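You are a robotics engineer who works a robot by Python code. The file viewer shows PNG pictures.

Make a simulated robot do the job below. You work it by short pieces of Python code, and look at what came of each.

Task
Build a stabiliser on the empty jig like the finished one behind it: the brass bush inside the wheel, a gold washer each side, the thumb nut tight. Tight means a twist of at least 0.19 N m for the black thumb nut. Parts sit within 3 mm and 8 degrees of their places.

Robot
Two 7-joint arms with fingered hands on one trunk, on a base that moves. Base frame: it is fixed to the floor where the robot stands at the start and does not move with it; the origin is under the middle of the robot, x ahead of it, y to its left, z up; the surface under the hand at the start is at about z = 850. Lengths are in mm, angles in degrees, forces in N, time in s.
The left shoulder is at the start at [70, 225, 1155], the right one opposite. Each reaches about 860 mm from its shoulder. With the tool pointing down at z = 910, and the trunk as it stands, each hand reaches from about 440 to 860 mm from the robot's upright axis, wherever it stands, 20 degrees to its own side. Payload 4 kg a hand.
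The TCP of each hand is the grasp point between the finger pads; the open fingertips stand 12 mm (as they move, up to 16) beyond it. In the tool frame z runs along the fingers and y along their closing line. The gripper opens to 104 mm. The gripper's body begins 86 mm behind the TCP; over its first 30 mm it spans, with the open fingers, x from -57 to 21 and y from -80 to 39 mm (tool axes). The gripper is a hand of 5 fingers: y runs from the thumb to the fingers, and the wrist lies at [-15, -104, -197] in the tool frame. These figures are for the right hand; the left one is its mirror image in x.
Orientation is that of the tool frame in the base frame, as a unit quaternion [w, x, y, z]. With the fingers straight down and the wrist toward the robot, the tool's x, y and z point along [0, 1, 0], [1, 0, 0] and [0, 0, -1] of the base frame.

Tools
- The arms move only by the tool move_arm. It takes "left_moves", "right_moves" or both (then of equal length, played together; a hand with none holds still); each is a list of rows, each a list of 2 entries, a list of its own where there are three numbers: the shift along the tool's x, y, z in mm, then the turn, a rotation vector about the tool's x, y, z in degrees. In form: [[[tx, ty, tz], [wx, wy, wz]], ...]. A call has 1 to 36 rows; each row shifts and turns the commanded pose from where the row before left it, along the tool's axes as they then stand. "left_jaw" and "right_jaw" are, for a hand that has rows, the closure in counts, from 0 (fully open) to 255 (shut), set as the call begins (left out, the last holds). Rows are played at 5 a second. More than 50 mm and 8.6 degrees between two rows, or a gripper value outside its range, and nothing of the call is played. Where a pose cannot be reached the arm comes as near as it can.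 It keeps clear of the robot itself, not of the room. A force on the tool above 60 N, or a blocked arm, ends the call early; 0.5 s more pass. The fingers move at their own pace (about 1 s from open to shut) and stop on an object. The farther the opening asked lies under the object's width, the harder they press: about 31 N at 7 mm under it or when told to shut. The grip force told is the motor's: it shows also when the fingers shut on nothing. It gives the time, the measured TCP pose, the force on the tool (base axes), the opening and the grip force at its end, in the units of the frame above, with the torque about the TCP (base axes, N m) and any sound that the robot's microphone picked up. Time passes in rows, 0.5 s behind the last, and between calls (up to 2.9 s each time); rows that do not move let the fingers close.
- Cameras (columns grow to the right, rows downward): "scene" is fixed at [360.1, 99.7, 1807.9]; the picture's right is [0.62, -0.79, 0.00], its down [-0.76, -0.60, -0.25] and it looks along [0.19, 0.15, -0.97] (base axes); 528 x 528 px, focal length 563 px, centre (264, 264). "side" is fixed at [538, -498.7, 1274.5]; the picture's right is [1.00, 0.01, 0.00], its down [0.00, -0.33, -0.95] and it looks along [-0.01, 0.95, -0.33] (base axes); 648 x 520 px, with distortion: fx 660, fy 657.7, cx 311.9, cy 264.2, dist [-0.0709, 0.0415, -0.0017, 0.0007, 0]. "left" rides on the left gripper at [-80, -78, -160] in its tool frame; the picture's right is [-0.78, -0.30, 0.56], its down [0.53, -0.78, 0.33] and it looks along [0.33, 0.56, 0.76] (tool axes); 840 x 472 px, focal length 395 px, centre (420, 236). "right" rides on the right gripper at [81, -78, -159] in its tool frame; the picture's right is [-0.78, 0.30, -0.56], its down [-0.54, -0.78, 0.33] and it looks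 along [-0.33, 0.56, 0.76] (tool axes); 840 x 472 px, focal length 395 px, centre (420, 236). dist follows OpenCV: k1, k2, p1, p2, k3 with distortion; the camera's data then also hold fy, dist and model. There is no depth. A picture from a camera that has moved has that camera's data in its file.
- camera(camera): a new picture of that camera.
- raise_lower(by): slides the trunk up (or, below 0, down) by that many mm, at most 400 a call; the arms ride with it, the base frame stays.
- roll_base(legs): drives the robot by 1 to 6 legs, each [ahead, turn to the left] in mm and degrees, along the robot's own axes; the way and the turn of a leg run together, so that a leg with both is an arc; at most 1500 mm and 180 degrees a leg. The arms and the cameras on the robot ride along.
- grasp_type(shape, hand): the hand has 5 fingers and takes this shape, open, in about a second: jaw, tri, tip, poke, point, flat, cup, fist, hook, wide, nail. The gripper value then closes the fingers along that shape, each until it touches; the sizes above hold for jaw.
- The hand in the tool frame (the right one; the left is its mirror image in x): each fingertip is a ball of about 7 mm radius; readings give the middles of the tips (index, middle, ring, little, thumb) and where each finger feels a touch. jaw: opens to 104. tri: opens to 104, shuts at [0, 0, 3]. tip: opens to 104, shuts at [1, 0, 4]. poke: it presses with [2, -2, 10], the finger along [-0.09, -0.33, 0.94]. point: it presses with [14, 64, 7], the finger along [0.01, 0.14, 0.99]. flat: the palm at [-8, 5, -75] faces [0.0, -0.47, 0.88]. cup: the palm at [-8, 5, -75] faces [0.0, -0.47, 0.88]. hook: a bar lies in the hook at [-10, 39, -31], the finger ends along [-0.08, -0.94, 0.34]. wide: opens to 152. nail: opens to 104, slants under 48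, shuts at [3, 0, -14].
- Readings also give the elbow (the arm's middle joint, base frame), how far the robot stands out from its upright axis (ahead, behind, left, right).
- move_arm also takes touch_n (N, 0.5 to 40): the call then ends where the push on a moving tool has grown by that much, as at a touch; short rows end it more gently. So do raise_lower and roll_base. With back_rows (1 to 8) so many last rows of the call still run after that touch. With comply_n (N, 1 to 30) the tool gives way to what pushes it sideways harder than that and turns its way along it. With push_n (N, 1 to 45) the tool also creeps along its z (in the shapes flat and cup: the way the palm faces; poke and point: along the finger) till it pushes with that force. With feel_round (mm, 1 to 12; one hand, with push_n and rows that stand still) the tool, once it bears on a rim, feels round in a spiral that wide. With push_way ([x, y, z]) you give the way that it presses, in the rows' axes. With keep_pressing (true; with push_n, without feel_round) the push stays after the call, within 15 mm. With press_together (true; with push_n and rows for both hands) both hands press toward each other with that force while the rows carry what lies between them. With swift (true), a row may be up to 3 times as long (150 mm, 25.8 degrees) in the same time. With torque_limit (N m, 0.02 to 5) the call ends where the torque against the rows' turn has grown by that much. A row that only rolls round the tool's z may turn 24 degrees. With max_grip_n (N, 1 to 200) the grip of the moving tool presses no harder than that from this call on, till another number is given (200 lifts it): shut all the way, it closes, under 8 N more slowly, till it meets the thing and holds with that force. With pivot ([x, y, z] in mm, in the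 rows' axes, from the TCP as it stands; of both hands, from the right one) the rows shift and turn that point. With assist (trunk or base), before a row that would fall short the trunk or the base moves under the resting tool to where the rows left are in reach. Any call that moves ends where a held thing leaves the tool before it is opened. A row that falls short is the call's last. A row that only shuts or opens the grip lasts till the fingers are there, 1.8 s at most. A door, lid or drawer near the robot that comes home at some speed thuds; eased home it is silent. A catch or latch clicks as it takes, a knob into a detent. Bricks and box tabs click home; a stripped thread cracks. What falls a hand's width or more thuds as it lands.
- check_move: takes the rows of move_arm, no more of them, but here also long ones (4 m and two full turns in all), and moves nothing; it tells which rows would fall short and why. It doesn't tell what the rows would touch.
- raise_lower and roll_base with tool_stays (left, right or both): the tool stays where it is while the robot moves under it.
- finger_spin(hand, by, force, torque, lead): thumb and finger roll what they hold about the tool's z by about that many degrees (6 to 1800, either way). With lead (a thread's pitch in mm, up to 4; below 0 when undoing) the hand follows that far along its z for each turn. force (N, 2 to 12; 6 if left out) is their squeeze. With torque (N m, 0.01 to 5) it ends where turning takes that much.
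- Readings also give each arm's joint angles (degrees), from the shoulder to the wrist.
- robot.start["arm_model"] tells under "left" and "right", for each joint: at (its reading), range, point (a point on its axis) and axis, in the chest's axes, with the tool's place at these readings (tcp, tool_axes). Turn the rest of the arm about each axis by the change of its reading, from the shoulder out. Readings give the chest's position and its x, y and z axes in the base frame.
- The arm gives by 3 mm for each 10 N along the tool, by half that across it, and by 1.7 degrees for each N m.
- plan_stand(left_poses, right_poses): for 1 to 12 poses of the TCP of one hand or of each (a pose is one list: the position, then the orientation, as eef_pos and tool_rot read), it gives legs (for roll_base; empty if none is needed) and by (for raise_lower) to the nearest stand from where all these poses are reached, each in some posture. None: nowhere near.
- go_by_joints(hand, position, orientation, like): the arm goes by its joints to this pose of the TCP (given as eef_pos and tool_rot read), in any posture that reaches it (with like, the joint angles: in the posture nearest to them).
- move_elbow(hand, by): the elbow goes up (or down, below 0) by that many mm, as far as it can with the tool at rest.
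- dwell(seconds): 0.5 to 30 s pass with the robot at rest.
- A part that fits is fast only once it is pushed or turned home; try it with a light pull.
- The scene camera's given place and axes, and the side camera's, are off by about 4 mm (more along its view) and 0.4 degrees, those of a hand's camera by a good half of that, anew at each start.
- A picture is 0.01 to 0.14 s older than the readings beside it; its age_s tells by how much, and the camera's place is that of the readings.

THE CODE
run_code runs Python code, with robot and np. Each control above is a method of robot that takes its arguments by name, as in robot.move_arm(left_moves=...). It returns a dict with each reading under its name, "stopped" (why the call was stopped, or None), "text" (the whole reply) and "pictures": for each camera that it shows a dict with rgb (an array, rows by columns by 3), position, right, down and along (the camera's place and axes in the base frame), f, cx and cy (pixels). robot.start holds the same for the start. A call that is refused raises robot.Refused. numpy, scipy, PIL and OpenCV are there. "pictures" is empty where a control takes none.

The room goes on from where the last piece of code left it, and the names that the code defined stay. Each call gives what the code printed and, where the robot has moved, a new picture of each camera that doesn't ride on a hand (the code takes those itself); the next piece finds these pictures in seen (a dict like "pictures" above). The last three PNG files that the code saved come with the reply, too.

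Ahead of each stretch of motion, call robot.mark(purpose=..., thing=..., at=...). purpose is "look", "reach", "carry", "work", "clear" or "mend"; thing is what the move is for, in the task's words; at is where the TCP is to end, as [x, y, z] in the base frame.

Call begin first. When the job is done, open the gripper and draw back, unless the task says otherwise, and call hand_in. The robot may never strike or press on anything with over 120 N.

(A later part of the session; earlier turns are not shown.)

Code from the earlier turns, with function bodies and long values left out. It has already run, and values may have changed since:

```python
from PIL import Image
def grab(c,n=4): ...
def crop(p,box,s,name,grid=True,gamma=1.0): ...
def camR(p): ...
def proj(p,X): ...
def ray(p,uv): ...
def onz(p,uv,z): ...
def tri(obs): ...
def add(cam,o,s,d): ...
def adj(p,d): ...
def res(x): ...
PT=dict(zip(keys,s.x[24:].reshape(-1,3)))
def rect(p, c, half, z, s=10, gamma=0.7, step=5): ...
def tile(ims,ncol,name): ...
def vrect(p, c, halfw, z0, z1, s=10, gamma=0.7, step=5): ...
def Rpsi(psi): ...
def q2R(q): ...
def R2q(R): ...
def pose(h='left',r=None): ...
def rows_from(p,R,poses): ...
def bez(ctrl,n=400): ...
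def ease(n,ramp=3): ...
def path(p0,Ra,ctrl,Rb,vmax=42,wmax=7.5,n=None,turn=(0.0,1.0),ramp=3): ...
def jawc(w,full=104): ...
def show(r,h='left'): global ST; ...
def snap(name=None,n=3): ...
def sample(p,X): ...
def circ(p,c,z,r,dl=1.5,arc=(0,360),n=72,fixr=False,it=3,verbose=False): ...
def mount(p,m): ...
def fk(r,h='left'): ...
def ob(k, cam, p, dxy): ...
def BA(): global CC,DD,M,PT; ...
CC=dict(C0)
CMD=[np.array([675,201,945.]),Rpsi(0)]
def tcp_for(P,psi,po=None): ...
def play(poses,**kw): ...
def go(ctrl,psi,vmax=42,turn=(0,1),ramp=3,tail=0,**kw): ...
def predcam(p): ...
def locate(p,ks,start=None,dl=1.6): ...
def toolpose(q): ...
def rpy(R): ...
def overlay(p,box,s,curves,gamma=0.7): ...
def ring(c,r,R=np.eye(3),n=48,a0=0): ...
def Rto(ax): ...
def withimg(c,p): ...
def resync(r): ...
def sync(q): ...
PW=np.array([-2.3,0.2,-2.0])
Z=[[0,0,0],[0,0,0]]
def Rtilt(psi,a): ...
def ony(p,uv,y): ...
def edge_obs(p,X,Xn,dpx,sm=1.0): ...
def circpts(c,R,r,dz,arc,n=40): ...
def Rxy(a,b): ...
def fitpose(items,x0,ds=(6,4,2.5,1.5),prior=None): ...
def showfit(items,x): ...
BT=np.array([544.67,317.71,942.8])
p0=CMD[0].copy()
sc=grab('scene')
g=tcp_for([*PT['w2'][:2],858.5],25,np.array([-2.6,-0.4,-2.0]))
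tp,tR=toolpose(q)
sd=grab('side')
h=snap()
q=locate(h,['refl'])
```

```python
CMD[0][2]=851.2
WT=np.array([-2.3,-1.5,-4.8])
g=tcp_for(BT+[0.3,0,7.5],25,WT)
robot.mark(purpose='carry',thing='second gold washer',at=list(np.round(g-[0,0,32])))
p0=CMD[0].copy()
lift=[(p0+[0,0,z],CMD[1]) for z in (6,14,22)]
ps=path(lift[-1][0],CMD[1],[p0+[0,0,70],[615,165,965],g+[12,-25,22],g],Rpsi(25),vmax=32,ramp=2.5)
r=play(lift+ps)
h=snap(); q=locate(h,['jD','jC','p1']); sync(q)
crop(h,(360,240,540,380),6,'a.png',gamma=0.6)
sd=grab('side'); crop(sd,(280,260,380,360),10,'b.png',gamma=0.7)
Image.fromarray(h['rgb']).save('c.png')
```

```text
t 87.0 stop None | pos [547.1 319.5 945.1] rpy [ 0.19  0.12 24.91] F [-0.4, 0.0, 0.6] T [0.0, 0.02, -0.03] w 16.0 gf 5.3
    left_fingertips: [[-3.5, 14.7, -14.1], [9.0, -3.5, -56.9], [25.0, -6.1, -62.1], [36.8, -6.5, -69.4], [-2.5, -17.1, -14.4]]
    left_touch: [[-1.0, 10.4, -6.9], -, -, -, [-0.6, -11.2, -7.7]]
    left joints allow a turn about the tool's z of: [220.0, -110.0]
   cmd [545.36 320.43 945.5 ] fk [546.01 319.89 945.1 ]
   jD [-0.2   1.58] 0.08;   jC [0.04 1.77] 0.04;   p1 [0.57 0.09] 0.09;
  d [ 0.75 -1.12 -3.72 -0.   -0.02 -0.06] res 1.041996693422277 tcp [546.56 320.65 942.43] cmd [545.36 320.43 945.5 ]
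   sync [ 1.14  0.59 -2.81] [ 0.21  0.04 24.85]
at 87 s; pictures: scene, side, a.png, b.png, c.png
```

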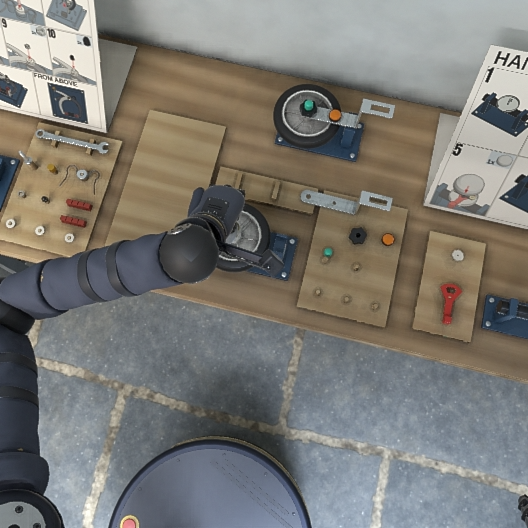

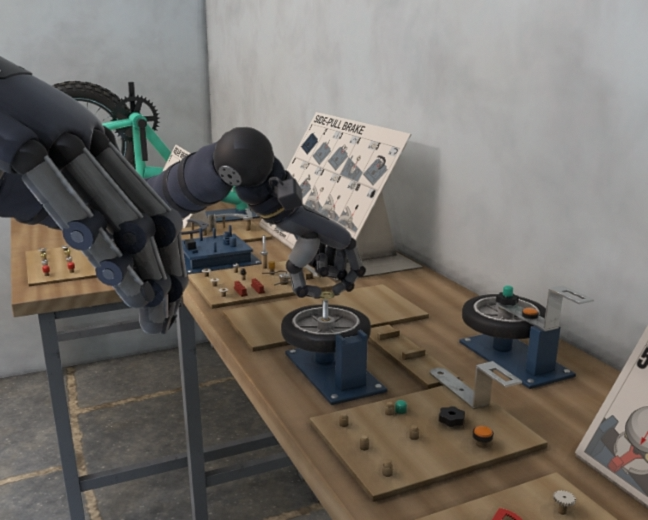

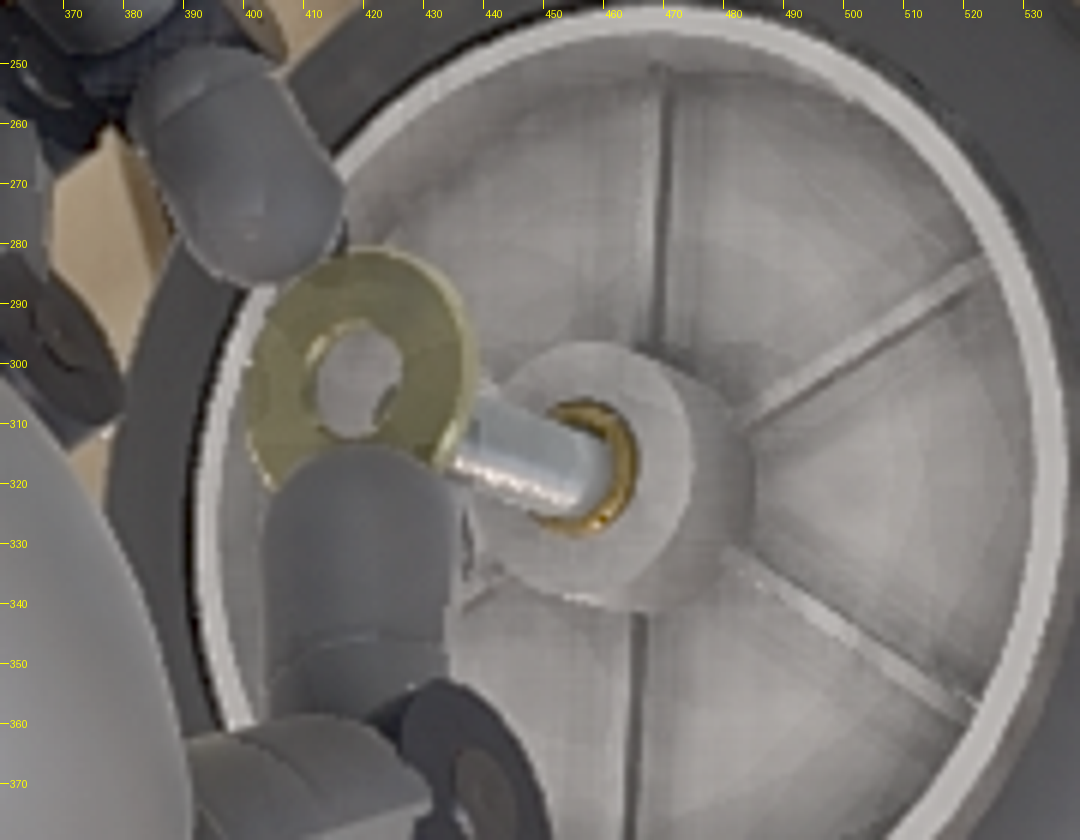

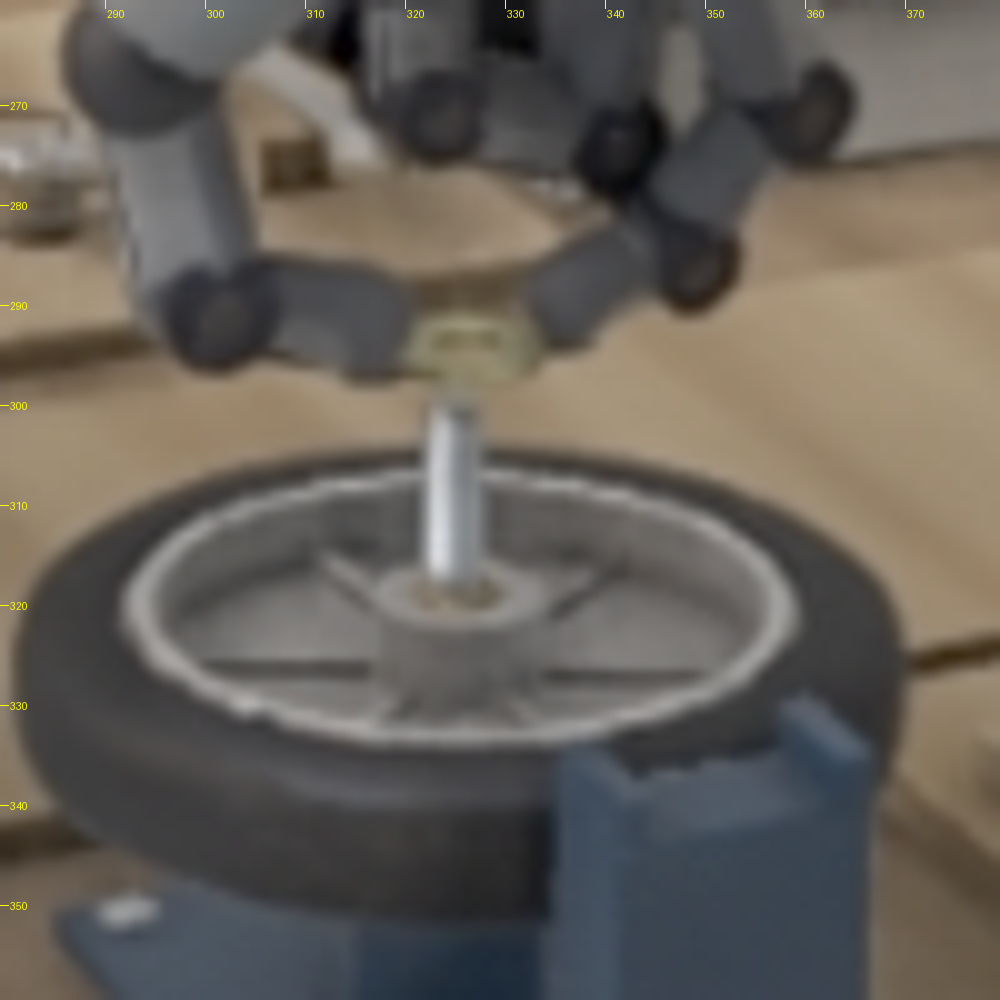

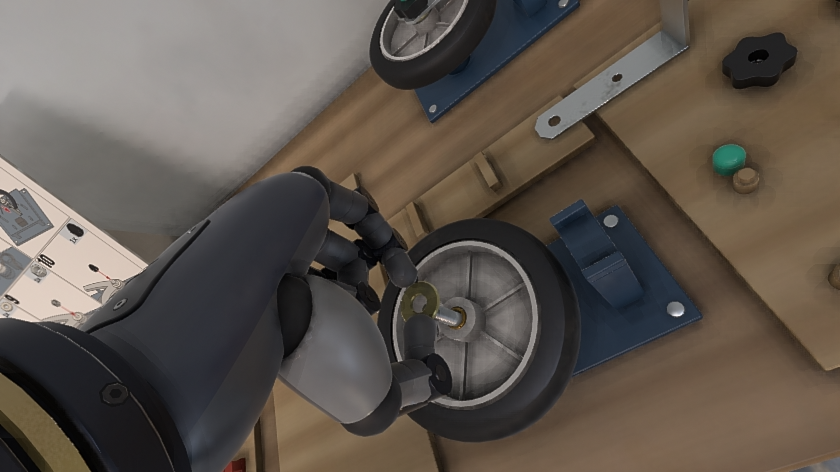

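```python
q=locate(h,['jD','jC','brS','brB','nut']); sync(q)
tp,tR=toolpose(q); SS=withimg(CC['side'],sd)
w=tp+tR@WT
wc,rr,e=circ(q,w,w[2],4.55,0.8); print(w,wc,rr,e)
print('tri',tri([(q,proj(q,wc)),(SS,(280+469/10-.4,260+343/10))]))
hb,rr,e=circ(q,BT,915.0,11.5,1.5,arc=(120,400)); print('hub',hb,rr)
print('tri hub',tri([(q,proj(q,hb)),(SS,(280+457/10-.4,260+594/10))]))
cur=[(ring(wc,4.55),'red'),(ring(wc,10.75),'red'),(ring(BT,3.2),'lime'),(ring(BT-[0,0,10],4),'lime'),(ring(BT-[0,0,27],4),'lime'),(ring(hb,11.5),'yellow')]
tile([overlay(q,(390,270,490,350),12,cur),overlay(SS,(305,280,340,340),12,cur)],2,'a.png')
Image.open('a.png').crop((0,0,1620,960)).save('a.png')
```

```text
jD [-0.2   1.58] 0.08;   jC [0.04 1.77] 0.04;   brS [0.47 1.74] 0.05;   brB [0.18 1.74] 0.11;   nut [0.26 1.52] 0.1;
  d [ 0.3  -1.5  -0.65 -0.02  0.01 -0.02] res 0.159340686919478 tcp [546.11 320.27 945.5 ] cmd [546.49 321.02 942.69]
   sync [-0.6  -0.4   3.02] [ 0.21  0.07 24.89]
[545.51 317.89 950.5 ] [546.76 317.6  950.5 ] 4.461299206422662 0.021398749956289154
tri [546.93 317.73 950.37]
hub [546.17 317.18 915.  ] 11.509796188684005
tri hub [546.02 317.69 913.94]
at 87 s; pictures: a.png
```

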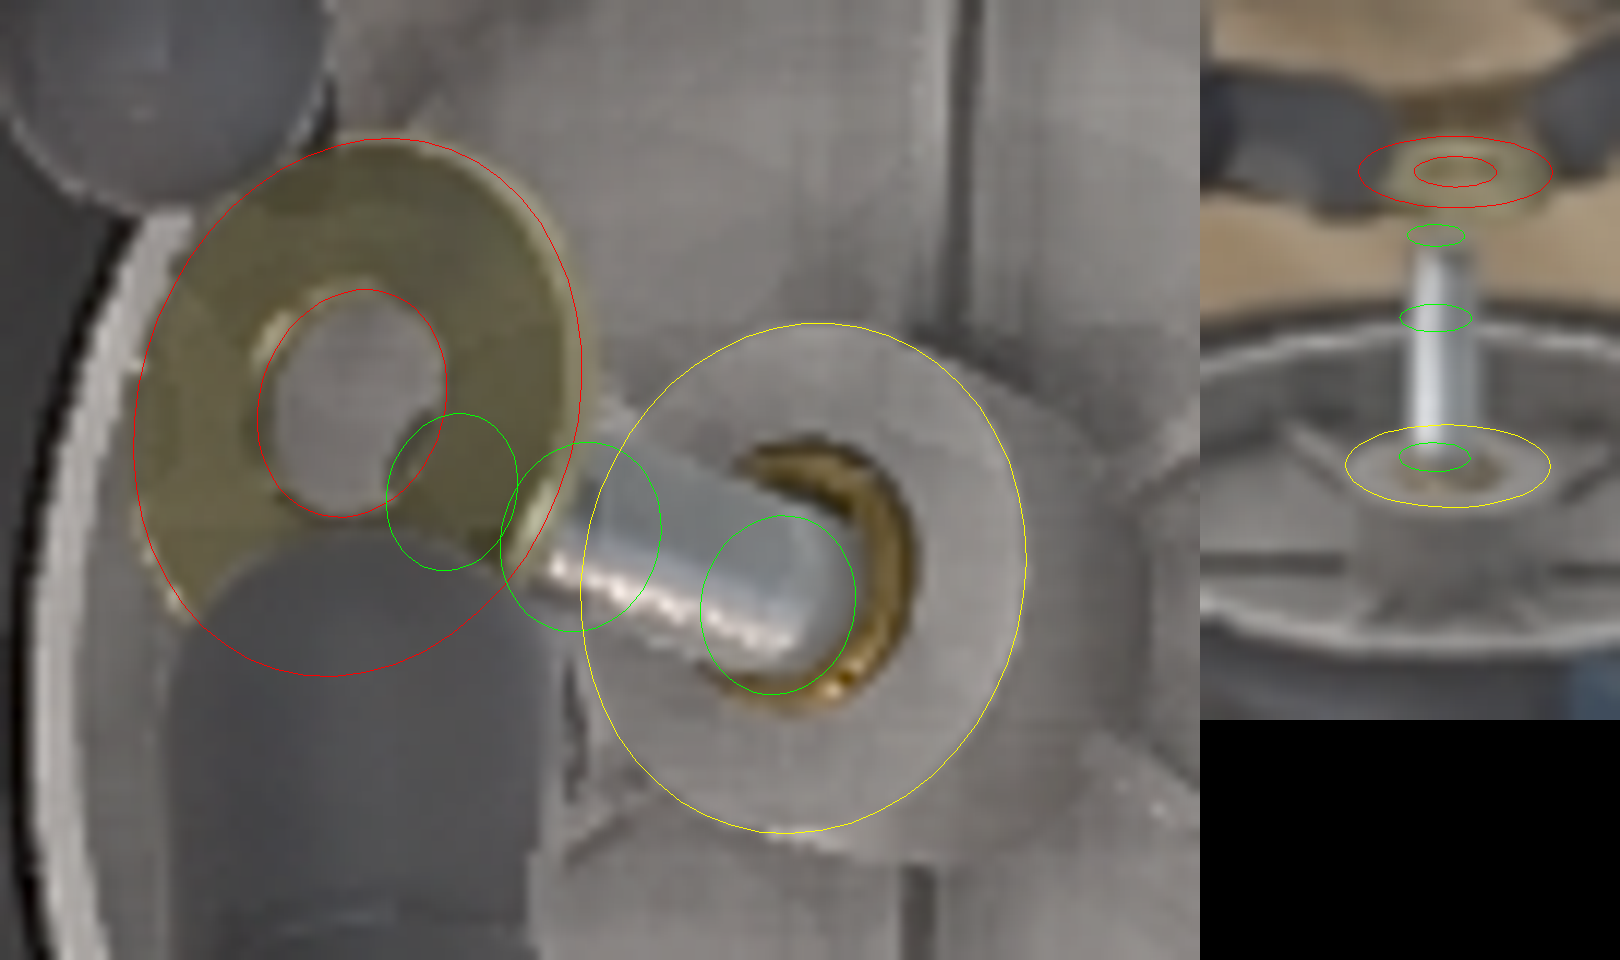

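```python
p0=CMD[0]+[-1.8,0.0,0]
r=play([(p0-[0,0,z],CMD[1]) for z in [0.5,2,4,6,8,11,15,20,25,29,32]],touch_n=2.0)
h=snap(); q=locate(h,['jD','brB','brS']); sync(q)
crop(h,(340,240,520,380),6,'a.png',gamma=0.6)
sd=grab('side'); crop(sd,(280,280,380,370),10,'b.png',gamma=0.7)
```

```text
t 89.6 stop None | pos [546.4 320.8 912.2] rpy [ 0.19  0.12 25.01] F [-0.1, 0.3, 0.9] T [0.01, 0.0, 0.0] w 16.0 gf 4.8
    left_fingertips: [[-3.5, 14.7, -14.1], [9.0, -3.5, -56.9], [25.0, -6.1, -62.1], [36.8, -6.5, -69.4], [-3.3, -16.5, -15.3]]
    left_touch: [[-1.1, 10.2, -7.8], -, -, -, [-1.3, -10.9, -8.2]]
    left joints allow a turn about the tool's z of: [220.0, -110.0]
   cmd [544.09 320.62 913.7 ] fk [544.19 320.32 911.44]
   jD [-1.1   1.16] 0.07;   brB [-0.95  1.04] 0.1;   brS [-0.78  1.03] 0.09;
  d [ 1.1  -1.08 -0.24 -0.01 -0.    0.03] res 0.13624182177139232 tcp [545.22 320.69 912.51] cmd [544.09 320.62 913.7 ]
   sync [ 0.6   0.47 -1.06] [ 0.26  0.16 24.9 ]
at 90 s; pictures: scene, side, a.png, b.png
```

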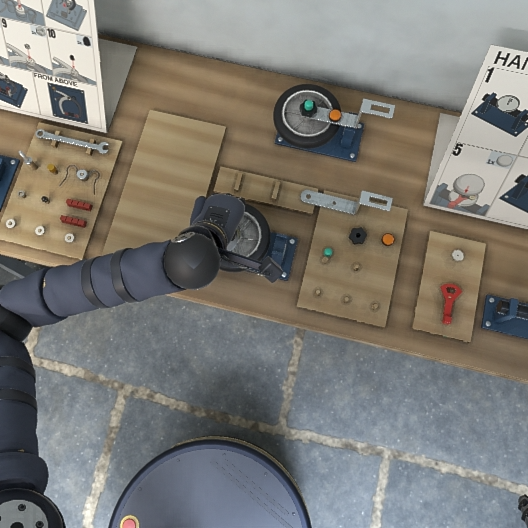

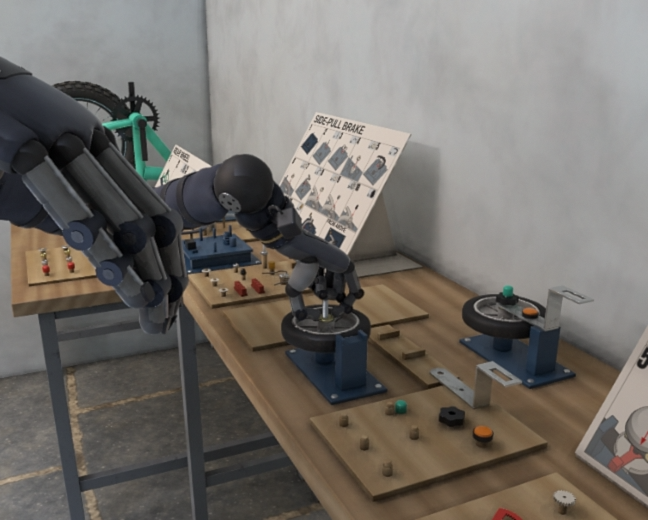

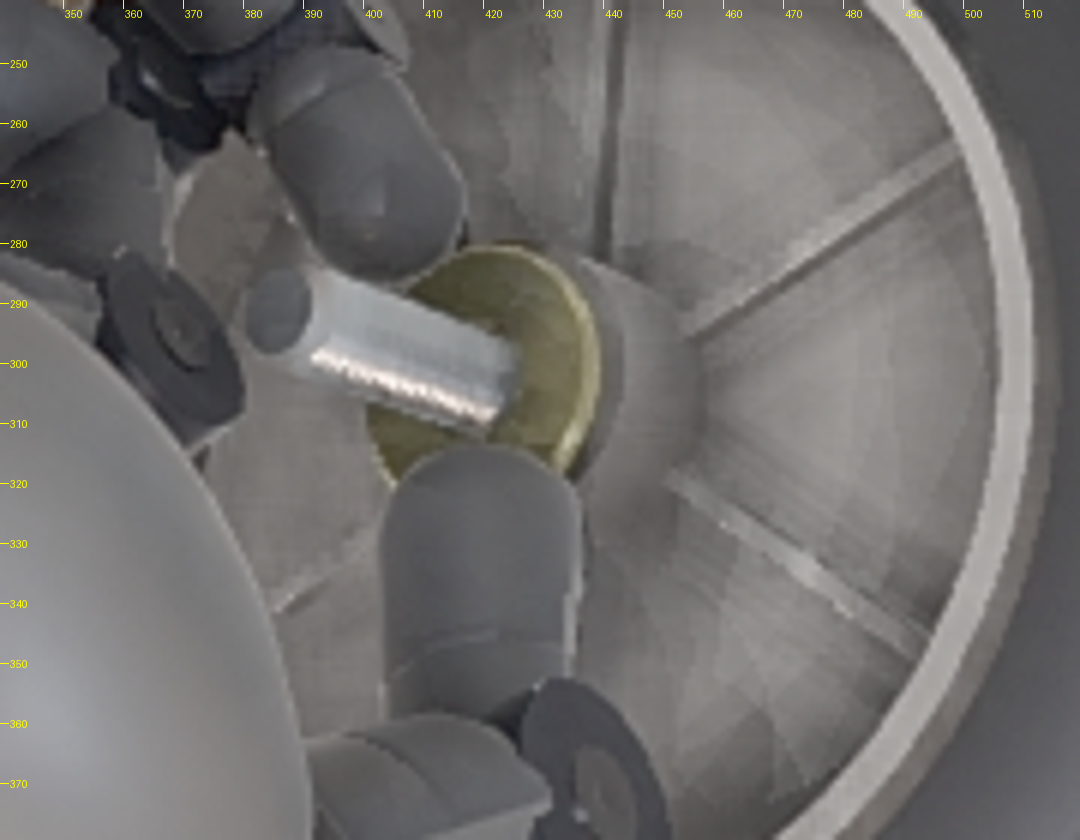

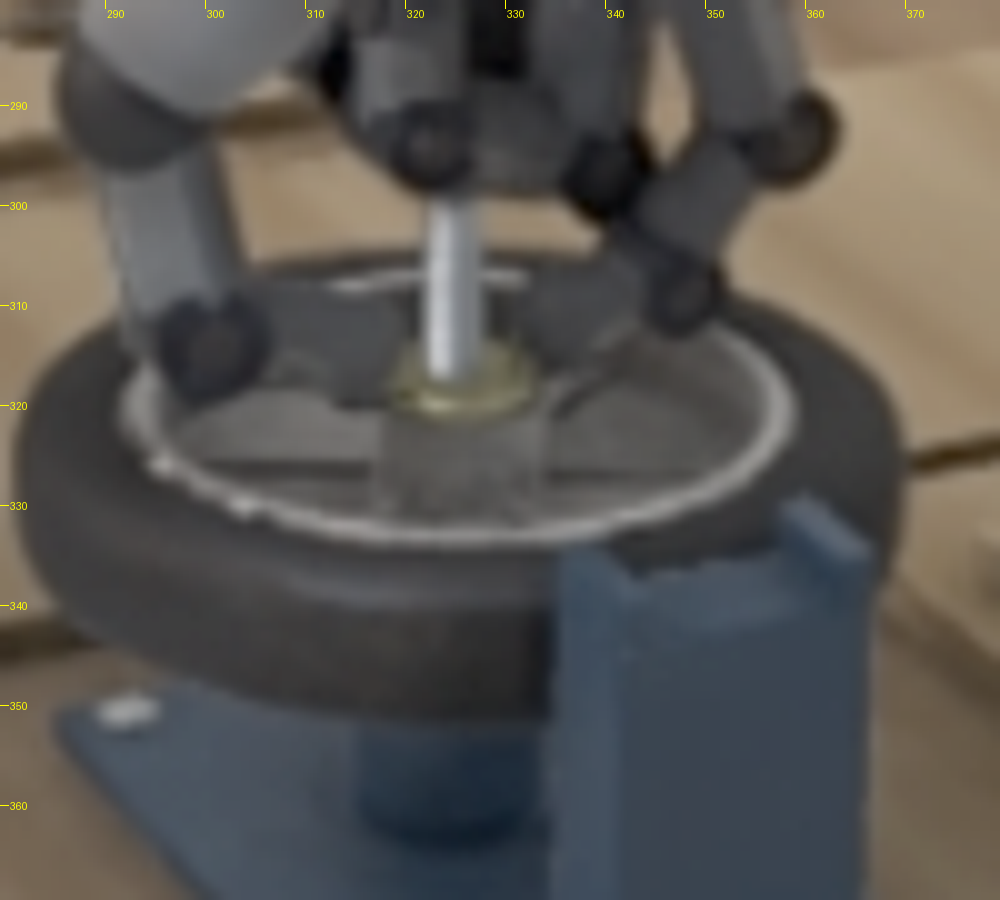

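```python
robot.mark(purpose='clear',thing='second gold washer',at=list(np.round(CMD[0]+[0,0,45])))
r=play([(CMD[0],CMD[1])],left_jaw=jawc(30))
e=PT['brS']-PT['brB']; e[2]=0
mid=(PT['tBR']+PT['tFR'])/2; e2=mid-PT['brB']; e2[2]=0; print(np.degrees(np.arctan2(e[1],e[0])),np.degrees(np.arctan2(e2[1],e2[0])),np.linalg.norm(e2))
e=e2/np.linalg.norm(e2); PSB=np.degrees(np.arctan2(e[1],e[0]))+90
for k in ['brS','tBL','tFL','tBR','tFR']: d=PT[k]-PT['brB']; print(k,d@e,d@np.array([-e[1],e[0],0]),d[2])
G=PT['brB']+e*101; G[2]=911
robot.mark(purpose='reach',thing='bracket',at=list(np.round(G)))
p0=CMD[0].copy()
r=go([p0+[0,0,30],p0+[5,-3,58],[660,230,985],G+[-10,6,62],G+[0,0,42]],PSB,vmax=36)
r=show(robot.grasp_type(shape='tri',hand='left'))
h=snap(); q=locate(h,['nut','refl','p3']); sync(q)
Image.fromarray(h['rgb']).resize((1680,944),Image.BICUBIC).save('a.png')
```

```text
t 90.9 stop None | pos [546.5 320.6 912.3] rpy [ 0.19  0.12 24.91] F [0.2, 0.4, 0.4] T [-0.01, -0.03, 0.02] w 30.9 gf 0.0
    left_mean force: [-0.1, 0.05, -0.21]
    left_fingertips: [[-2.1, 21.6, -13.4], [9.2, -4.5, -47.8], [25.1, -6.2, -59.4], [36.5, -8.1, -62.6], [-1.9, -23.5, -14.5]]
    left joints allow a turn about the tool's z of: [220.0, -110.0]
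   cmd [544.69 321.09 912.65] fk [544.63 320.32 912.27]
-66.71890772400445 -66.37848360479161 139.96544638470212
brS 48.01285068512681 -0.2852727527084196 0.07079939687059777
tBL 86.95833316266999 11.296284439554116 56.182483881108965
tFL 87.40310542908207 -12.295089444559059 55.866448617252786
tBR 139.78248104545548 11.500168959279085 55.941176572017184
tFR 140.14841172394878 -11.500168959279078 55.64882491653282
t 93.5 stop None | pos [737.7 178.4 952.3] rpy [ 0.45  0.57 23.83] F [-0.9, 0.4, -0.2] T [-0.05, 0.02, 0.04] w 30.9 gf 0.0
    left_fingertips: [[-2.1, 21.6, -13.4], [9.5, -3.8, -47.4], [25.2, -6.6, -56.5], [37.7, -7.9, -62.0], [-1.9, -23.5, -14.5]]
    left joints allow a turn about the tool's z of: [80.0, -50.0]
   cmd [737.59 179.29 953.  ] fk [737.75 179.01 952.28]
t 94.4 stop None | pos [737.6 178.7 952.2] rpy [ 0.35  0.5  23.83] F [-0.8, 0.0, 0.4] T [0.01, -0.01, -0.01] w 95.7 gf 0.1
    left_fingertips: [[-7.3, 55.8, 3.7], [9.1, 55.6, 4.2], [25.2, -6.6, -56.5], [37.7, -7.9, -62.0], [-1.1, -57.9, 2.0]]
   nut [ 0.66 -1.41] 0.07;   refl [ 0.75 -1.26] 0.08;   p3 [0.19 0.31] 0.14;
  d [-0.58  1.18 -0.44  0.02 -0.    0.03] res 3.0045958614412034 tcp [738.38 179.34 951.73] cmd [737.59 179.29 953.  ]
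   sync [-1.18  0.26 -1.62] [ 0.22  0.48 23.88]
at 95 s; pictures: scene, side, a.png
```

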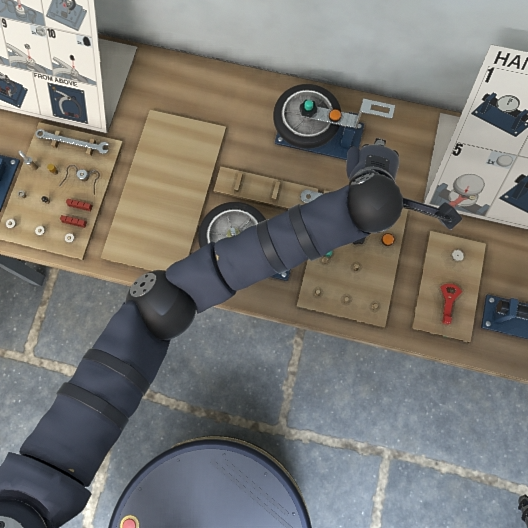

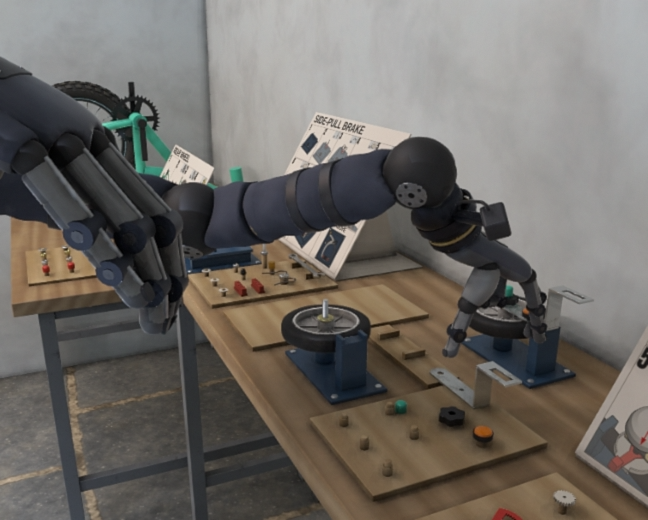

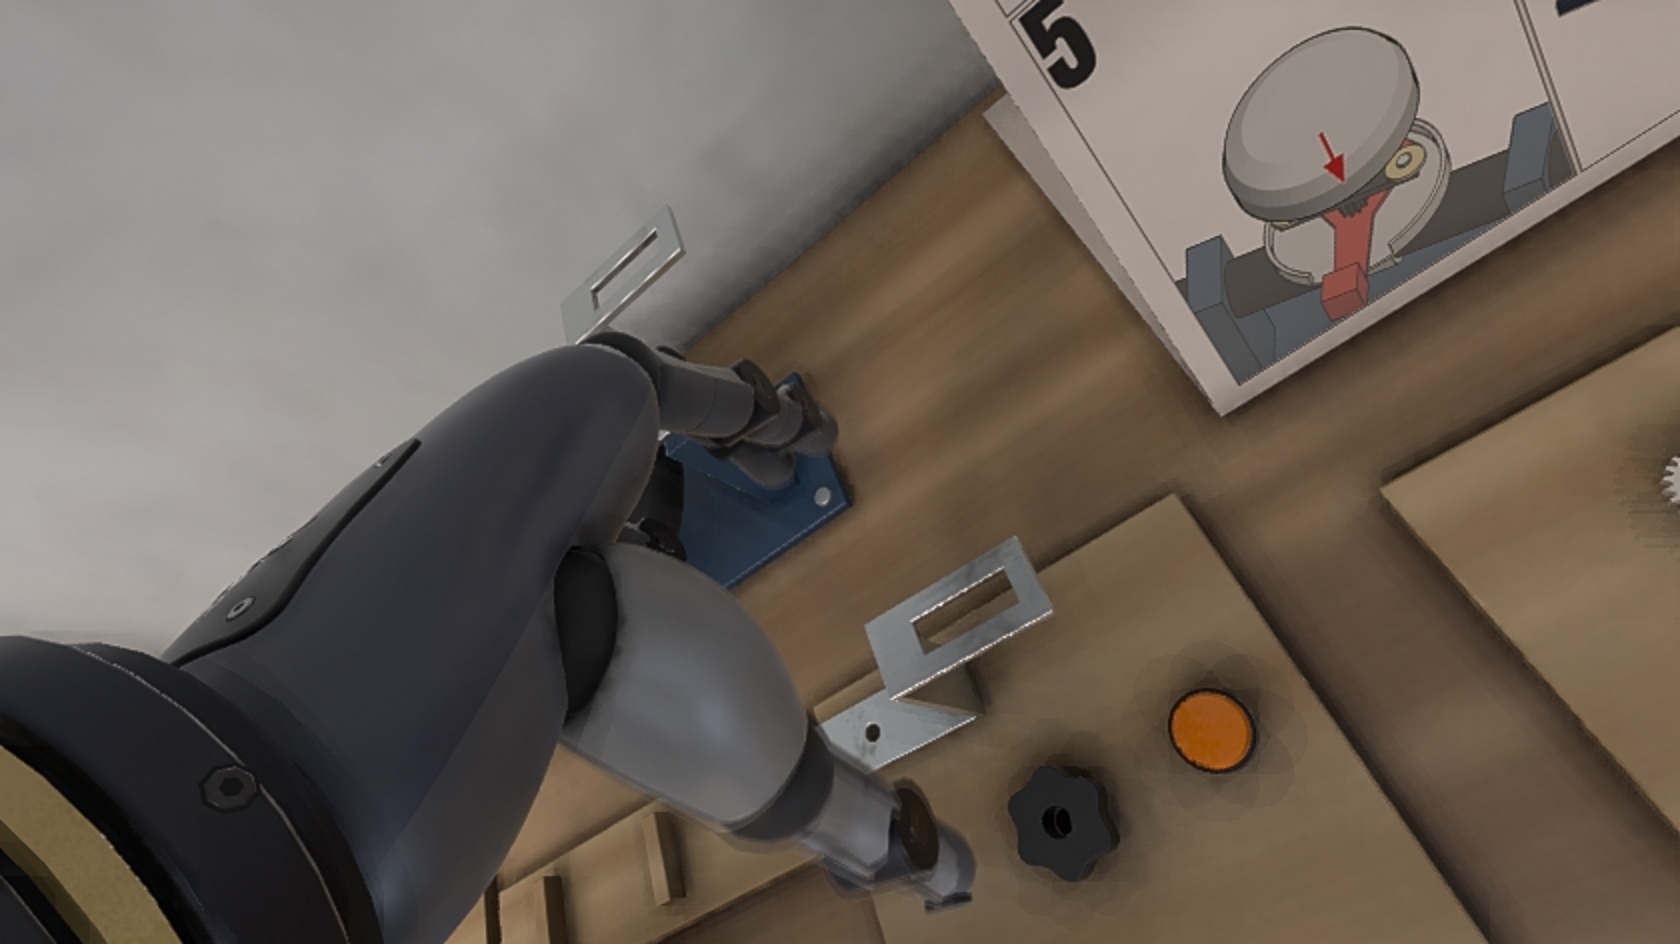

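```python
q=locate(h,['nut','refl','brS']); sync(q)
g=np.r_[G[:2],916.3]
r=go([g+[0,0,15],g],PSB-0.2,vmax=9,left_jaw=jawc(38))
h=snap(); q=locate(h,['nut','refl']); sync(q)
sd=grab('side'); SS=withimg(CC['side'],sd)
crop(h,(320,180,560,420),5,'a.png',gamma=0.6)
crop(sd,(420,310,550,420),9,'b.png',gamma=0.7)
```

```text
nut [ 0.66 -1.41] 0.07;   refl [ 0.75 -1.26] 0.08;   brS [ 0.22 -1.75] 0.13;
  d [-0.67  0.99  0.77  0.03  0.01 -0.04] res 0.44661834994337823 tcp [738.29 179.15 952.94] cmd [736.41 179.55 951.38]
   sync [ 0.04 -0.2   1.23] [ 0.24  0.48 23.81]
t 98.5 stop None | pos [738.6 178.4 913.8] rpy [ 0.26  0.44 23.42] F [-0.5, 0.3, 0.2] T [-0.03, 0.0, 0.02] w 38.8 gf 0.0
    left_fingertips: [[-9.2, 26.5, 4.2], [9.5, 26.1, 2.7], [24.9, -7.3, -55.3], [35.8, -8.5, -62.0], [0.3, -26.2, 2.5]]
    left joints allow a turn about the tool's z of: [80.0, -40.0]
   cmd [737.59 179.29 916.3 ] fk [738.5  177.82 914.29]
   nut [ 0.72 -0.76] 0.07;   refl [ 0.78 -0.71] 0.11;
  d [-0.72  0.66  0.06  0.01  0.01 -0.01] res 0.08773655287916426 tcp [738.8  178.8  915.23] cmd [737.59 179.29 916.3 ]
   sync [-0.08 -0.44 -1.37] [ 0.3   0.52 23.22]
at 98 s; pictures: scene, side, a.png, b.png
```

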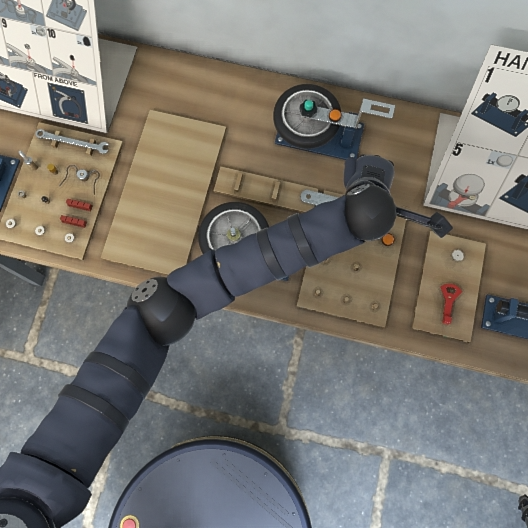

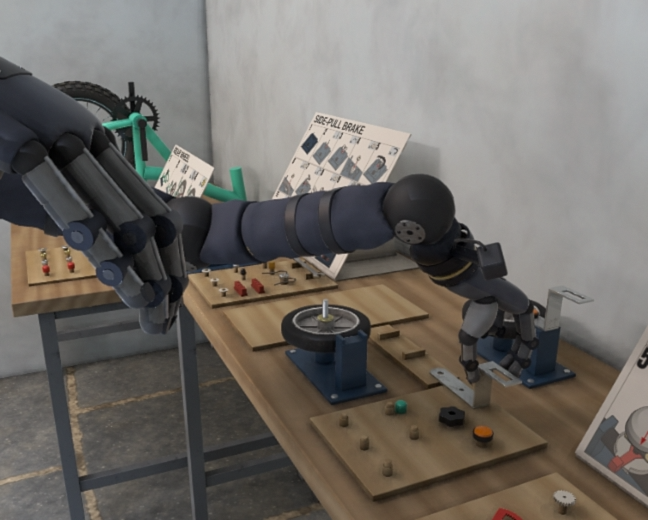

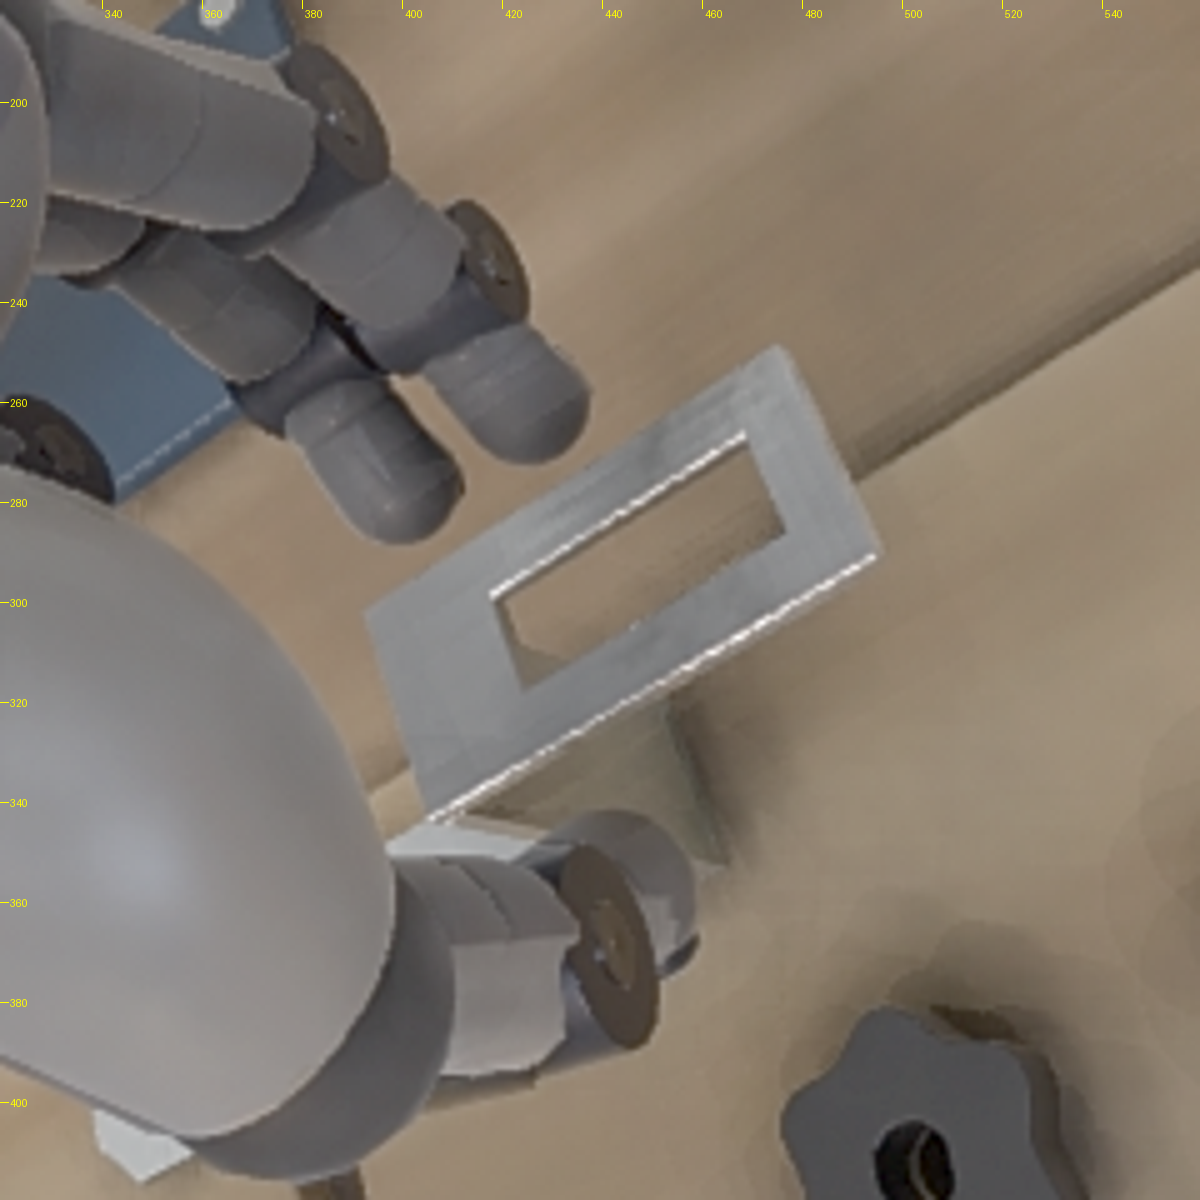

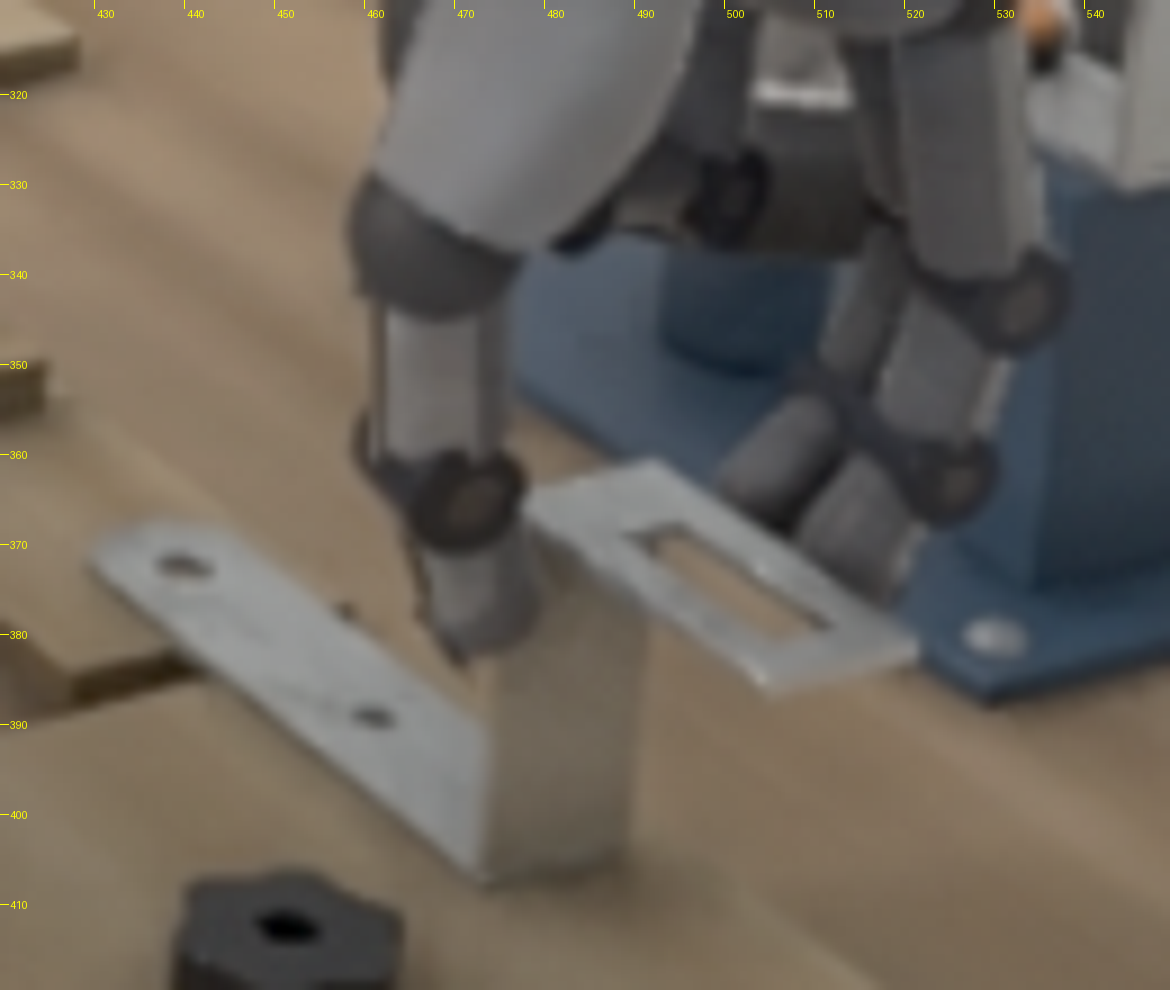

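```python
tp,tR=toolpose(q)
for nm,a,b in (('index',(425.4,260.4),(514.8,370.9)),('thumb',(444.4,357.6),(473.7,376.7)),('middle',(400,275.6),(506,363))):
    X=tri([(q,a),(SS,b)]); d=X-PT['brB']; print(nm,X,d@e,d@np.array([-e[1],e[0],0]))
for k,uv in dict(tBL=(364,611),tBR=(779,343),tFR=(880,548),tFL=(430,818)).items():
    X=onz(q,np.array(uv)/5+(320,180),913.6); print(k,X,PT[k])
Q_br0=q
```

```text
index [763.85 179.29 910.19] 111.52642809287579 24.05971086311035
thumb [714.3  168.22 908.77] 101.81011019136437 -25.772529880675243
middle [756.78 193.06 913.33] 96.07577209131674 23.105123707476398
tBL [742.25 196.71 913.6 ] [742.31 196.68 913.93]
tBR [763.25 148.39 913.6 ] [763.66 148.37 913.69]
tFR [742.22 139.01 913.6 ] [742.74 138.82 913.39]
tFL [720.92 187.1  913.6 ] [720.87 186.82 913.61]
at 98 s; pictures: none, as the robot has not moved
```

```python
p1=CMD[0]+[0.2,0.1,1.7]
r=play([(p1,CMD[1])]*4,left_jaw=255,max_grip_n=7.5)
r=play([(p1,CMD[1])]*1,left_jaw=255,max_grip_n=18)
h=snap(); q=locate(h,['nut','refl']); sync(q)
sd=grab('side'); SS=withimg(CC['side'],sd)
crop(h,(320,180,560,420),5,'a.png',gamma=0.6)
crop(sd,(420,310,550,420),9,'b.png',gamma=0.7)
```

```text
t 99.7 stop None | pos [739.4 177.7 917.9] rpy [ 0.26  0.44 23.42] F [0.8, 0.2, -0.2] T [0.0, -0.01, 0.0] w 21.0 gf 7.7
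    left_mean force: [0.02, 0.01, 0.01]
    left_fingertips: [[-9.2, 16.3, 4.7], [9.2, 17.4, 4.2], [24.9, -7.3, -55.3], [35.6, -7.7, -60.9], [0.1, -20.6, 3.1]]
    left_touch: [[-8.9, 9.6, 3.8], [8.9, 10.4, 3.0], -, -, [-0.6, -13.4, 3.3]]
    left joints allow a turn about the tool's z of: [80.0, -40.0]
   cmd [737.7  178.95 916.63] fk [738.97 178.65 917.3 ]
t 100.4 stop None | pos [738.5 177.6 917. ] rpy [ 0.26  0.44 23.42] F [-0.5, 0.0, 0.4] T [0.0, 0.03, 0.03] w 15.7 gf 9.8
    left_mean force: [-0.25, -0.09, 0.07]
    left_fingertips: [[-6.8, 7.3, 0.6], [9.0, 5.6, -0.9], [25.1, -7.0, -61.3], [36.4, -7.0, -67.8], [-0.6, -1.2, -1.5]]
    left_touch: [[-7.7, 18.8, -25.3], [14.4, 23.2, -11.7], -, -, -]
    left joints allow a turn about the tool's z of: [80.0, -40.0]
   cmd [737.7  178.95 916.63] fk [738.6  177.91 915.69]
   nut [-0.31  0.19] 0.06;   refl [-0.15  0.08] 0.06;
  d [ 0.2  -0.   -0.38 -0.   -0.   -0.01] res 0.11610125388779124 tcp [739.42 178.93 917.59] cmd [737.7  178.95 916.63]
   sync [ 0.35 -0.02  0.61] [ 0.27  0.53 23.27]
at 100 s; pictures: scene, side, a.png, b.png
```

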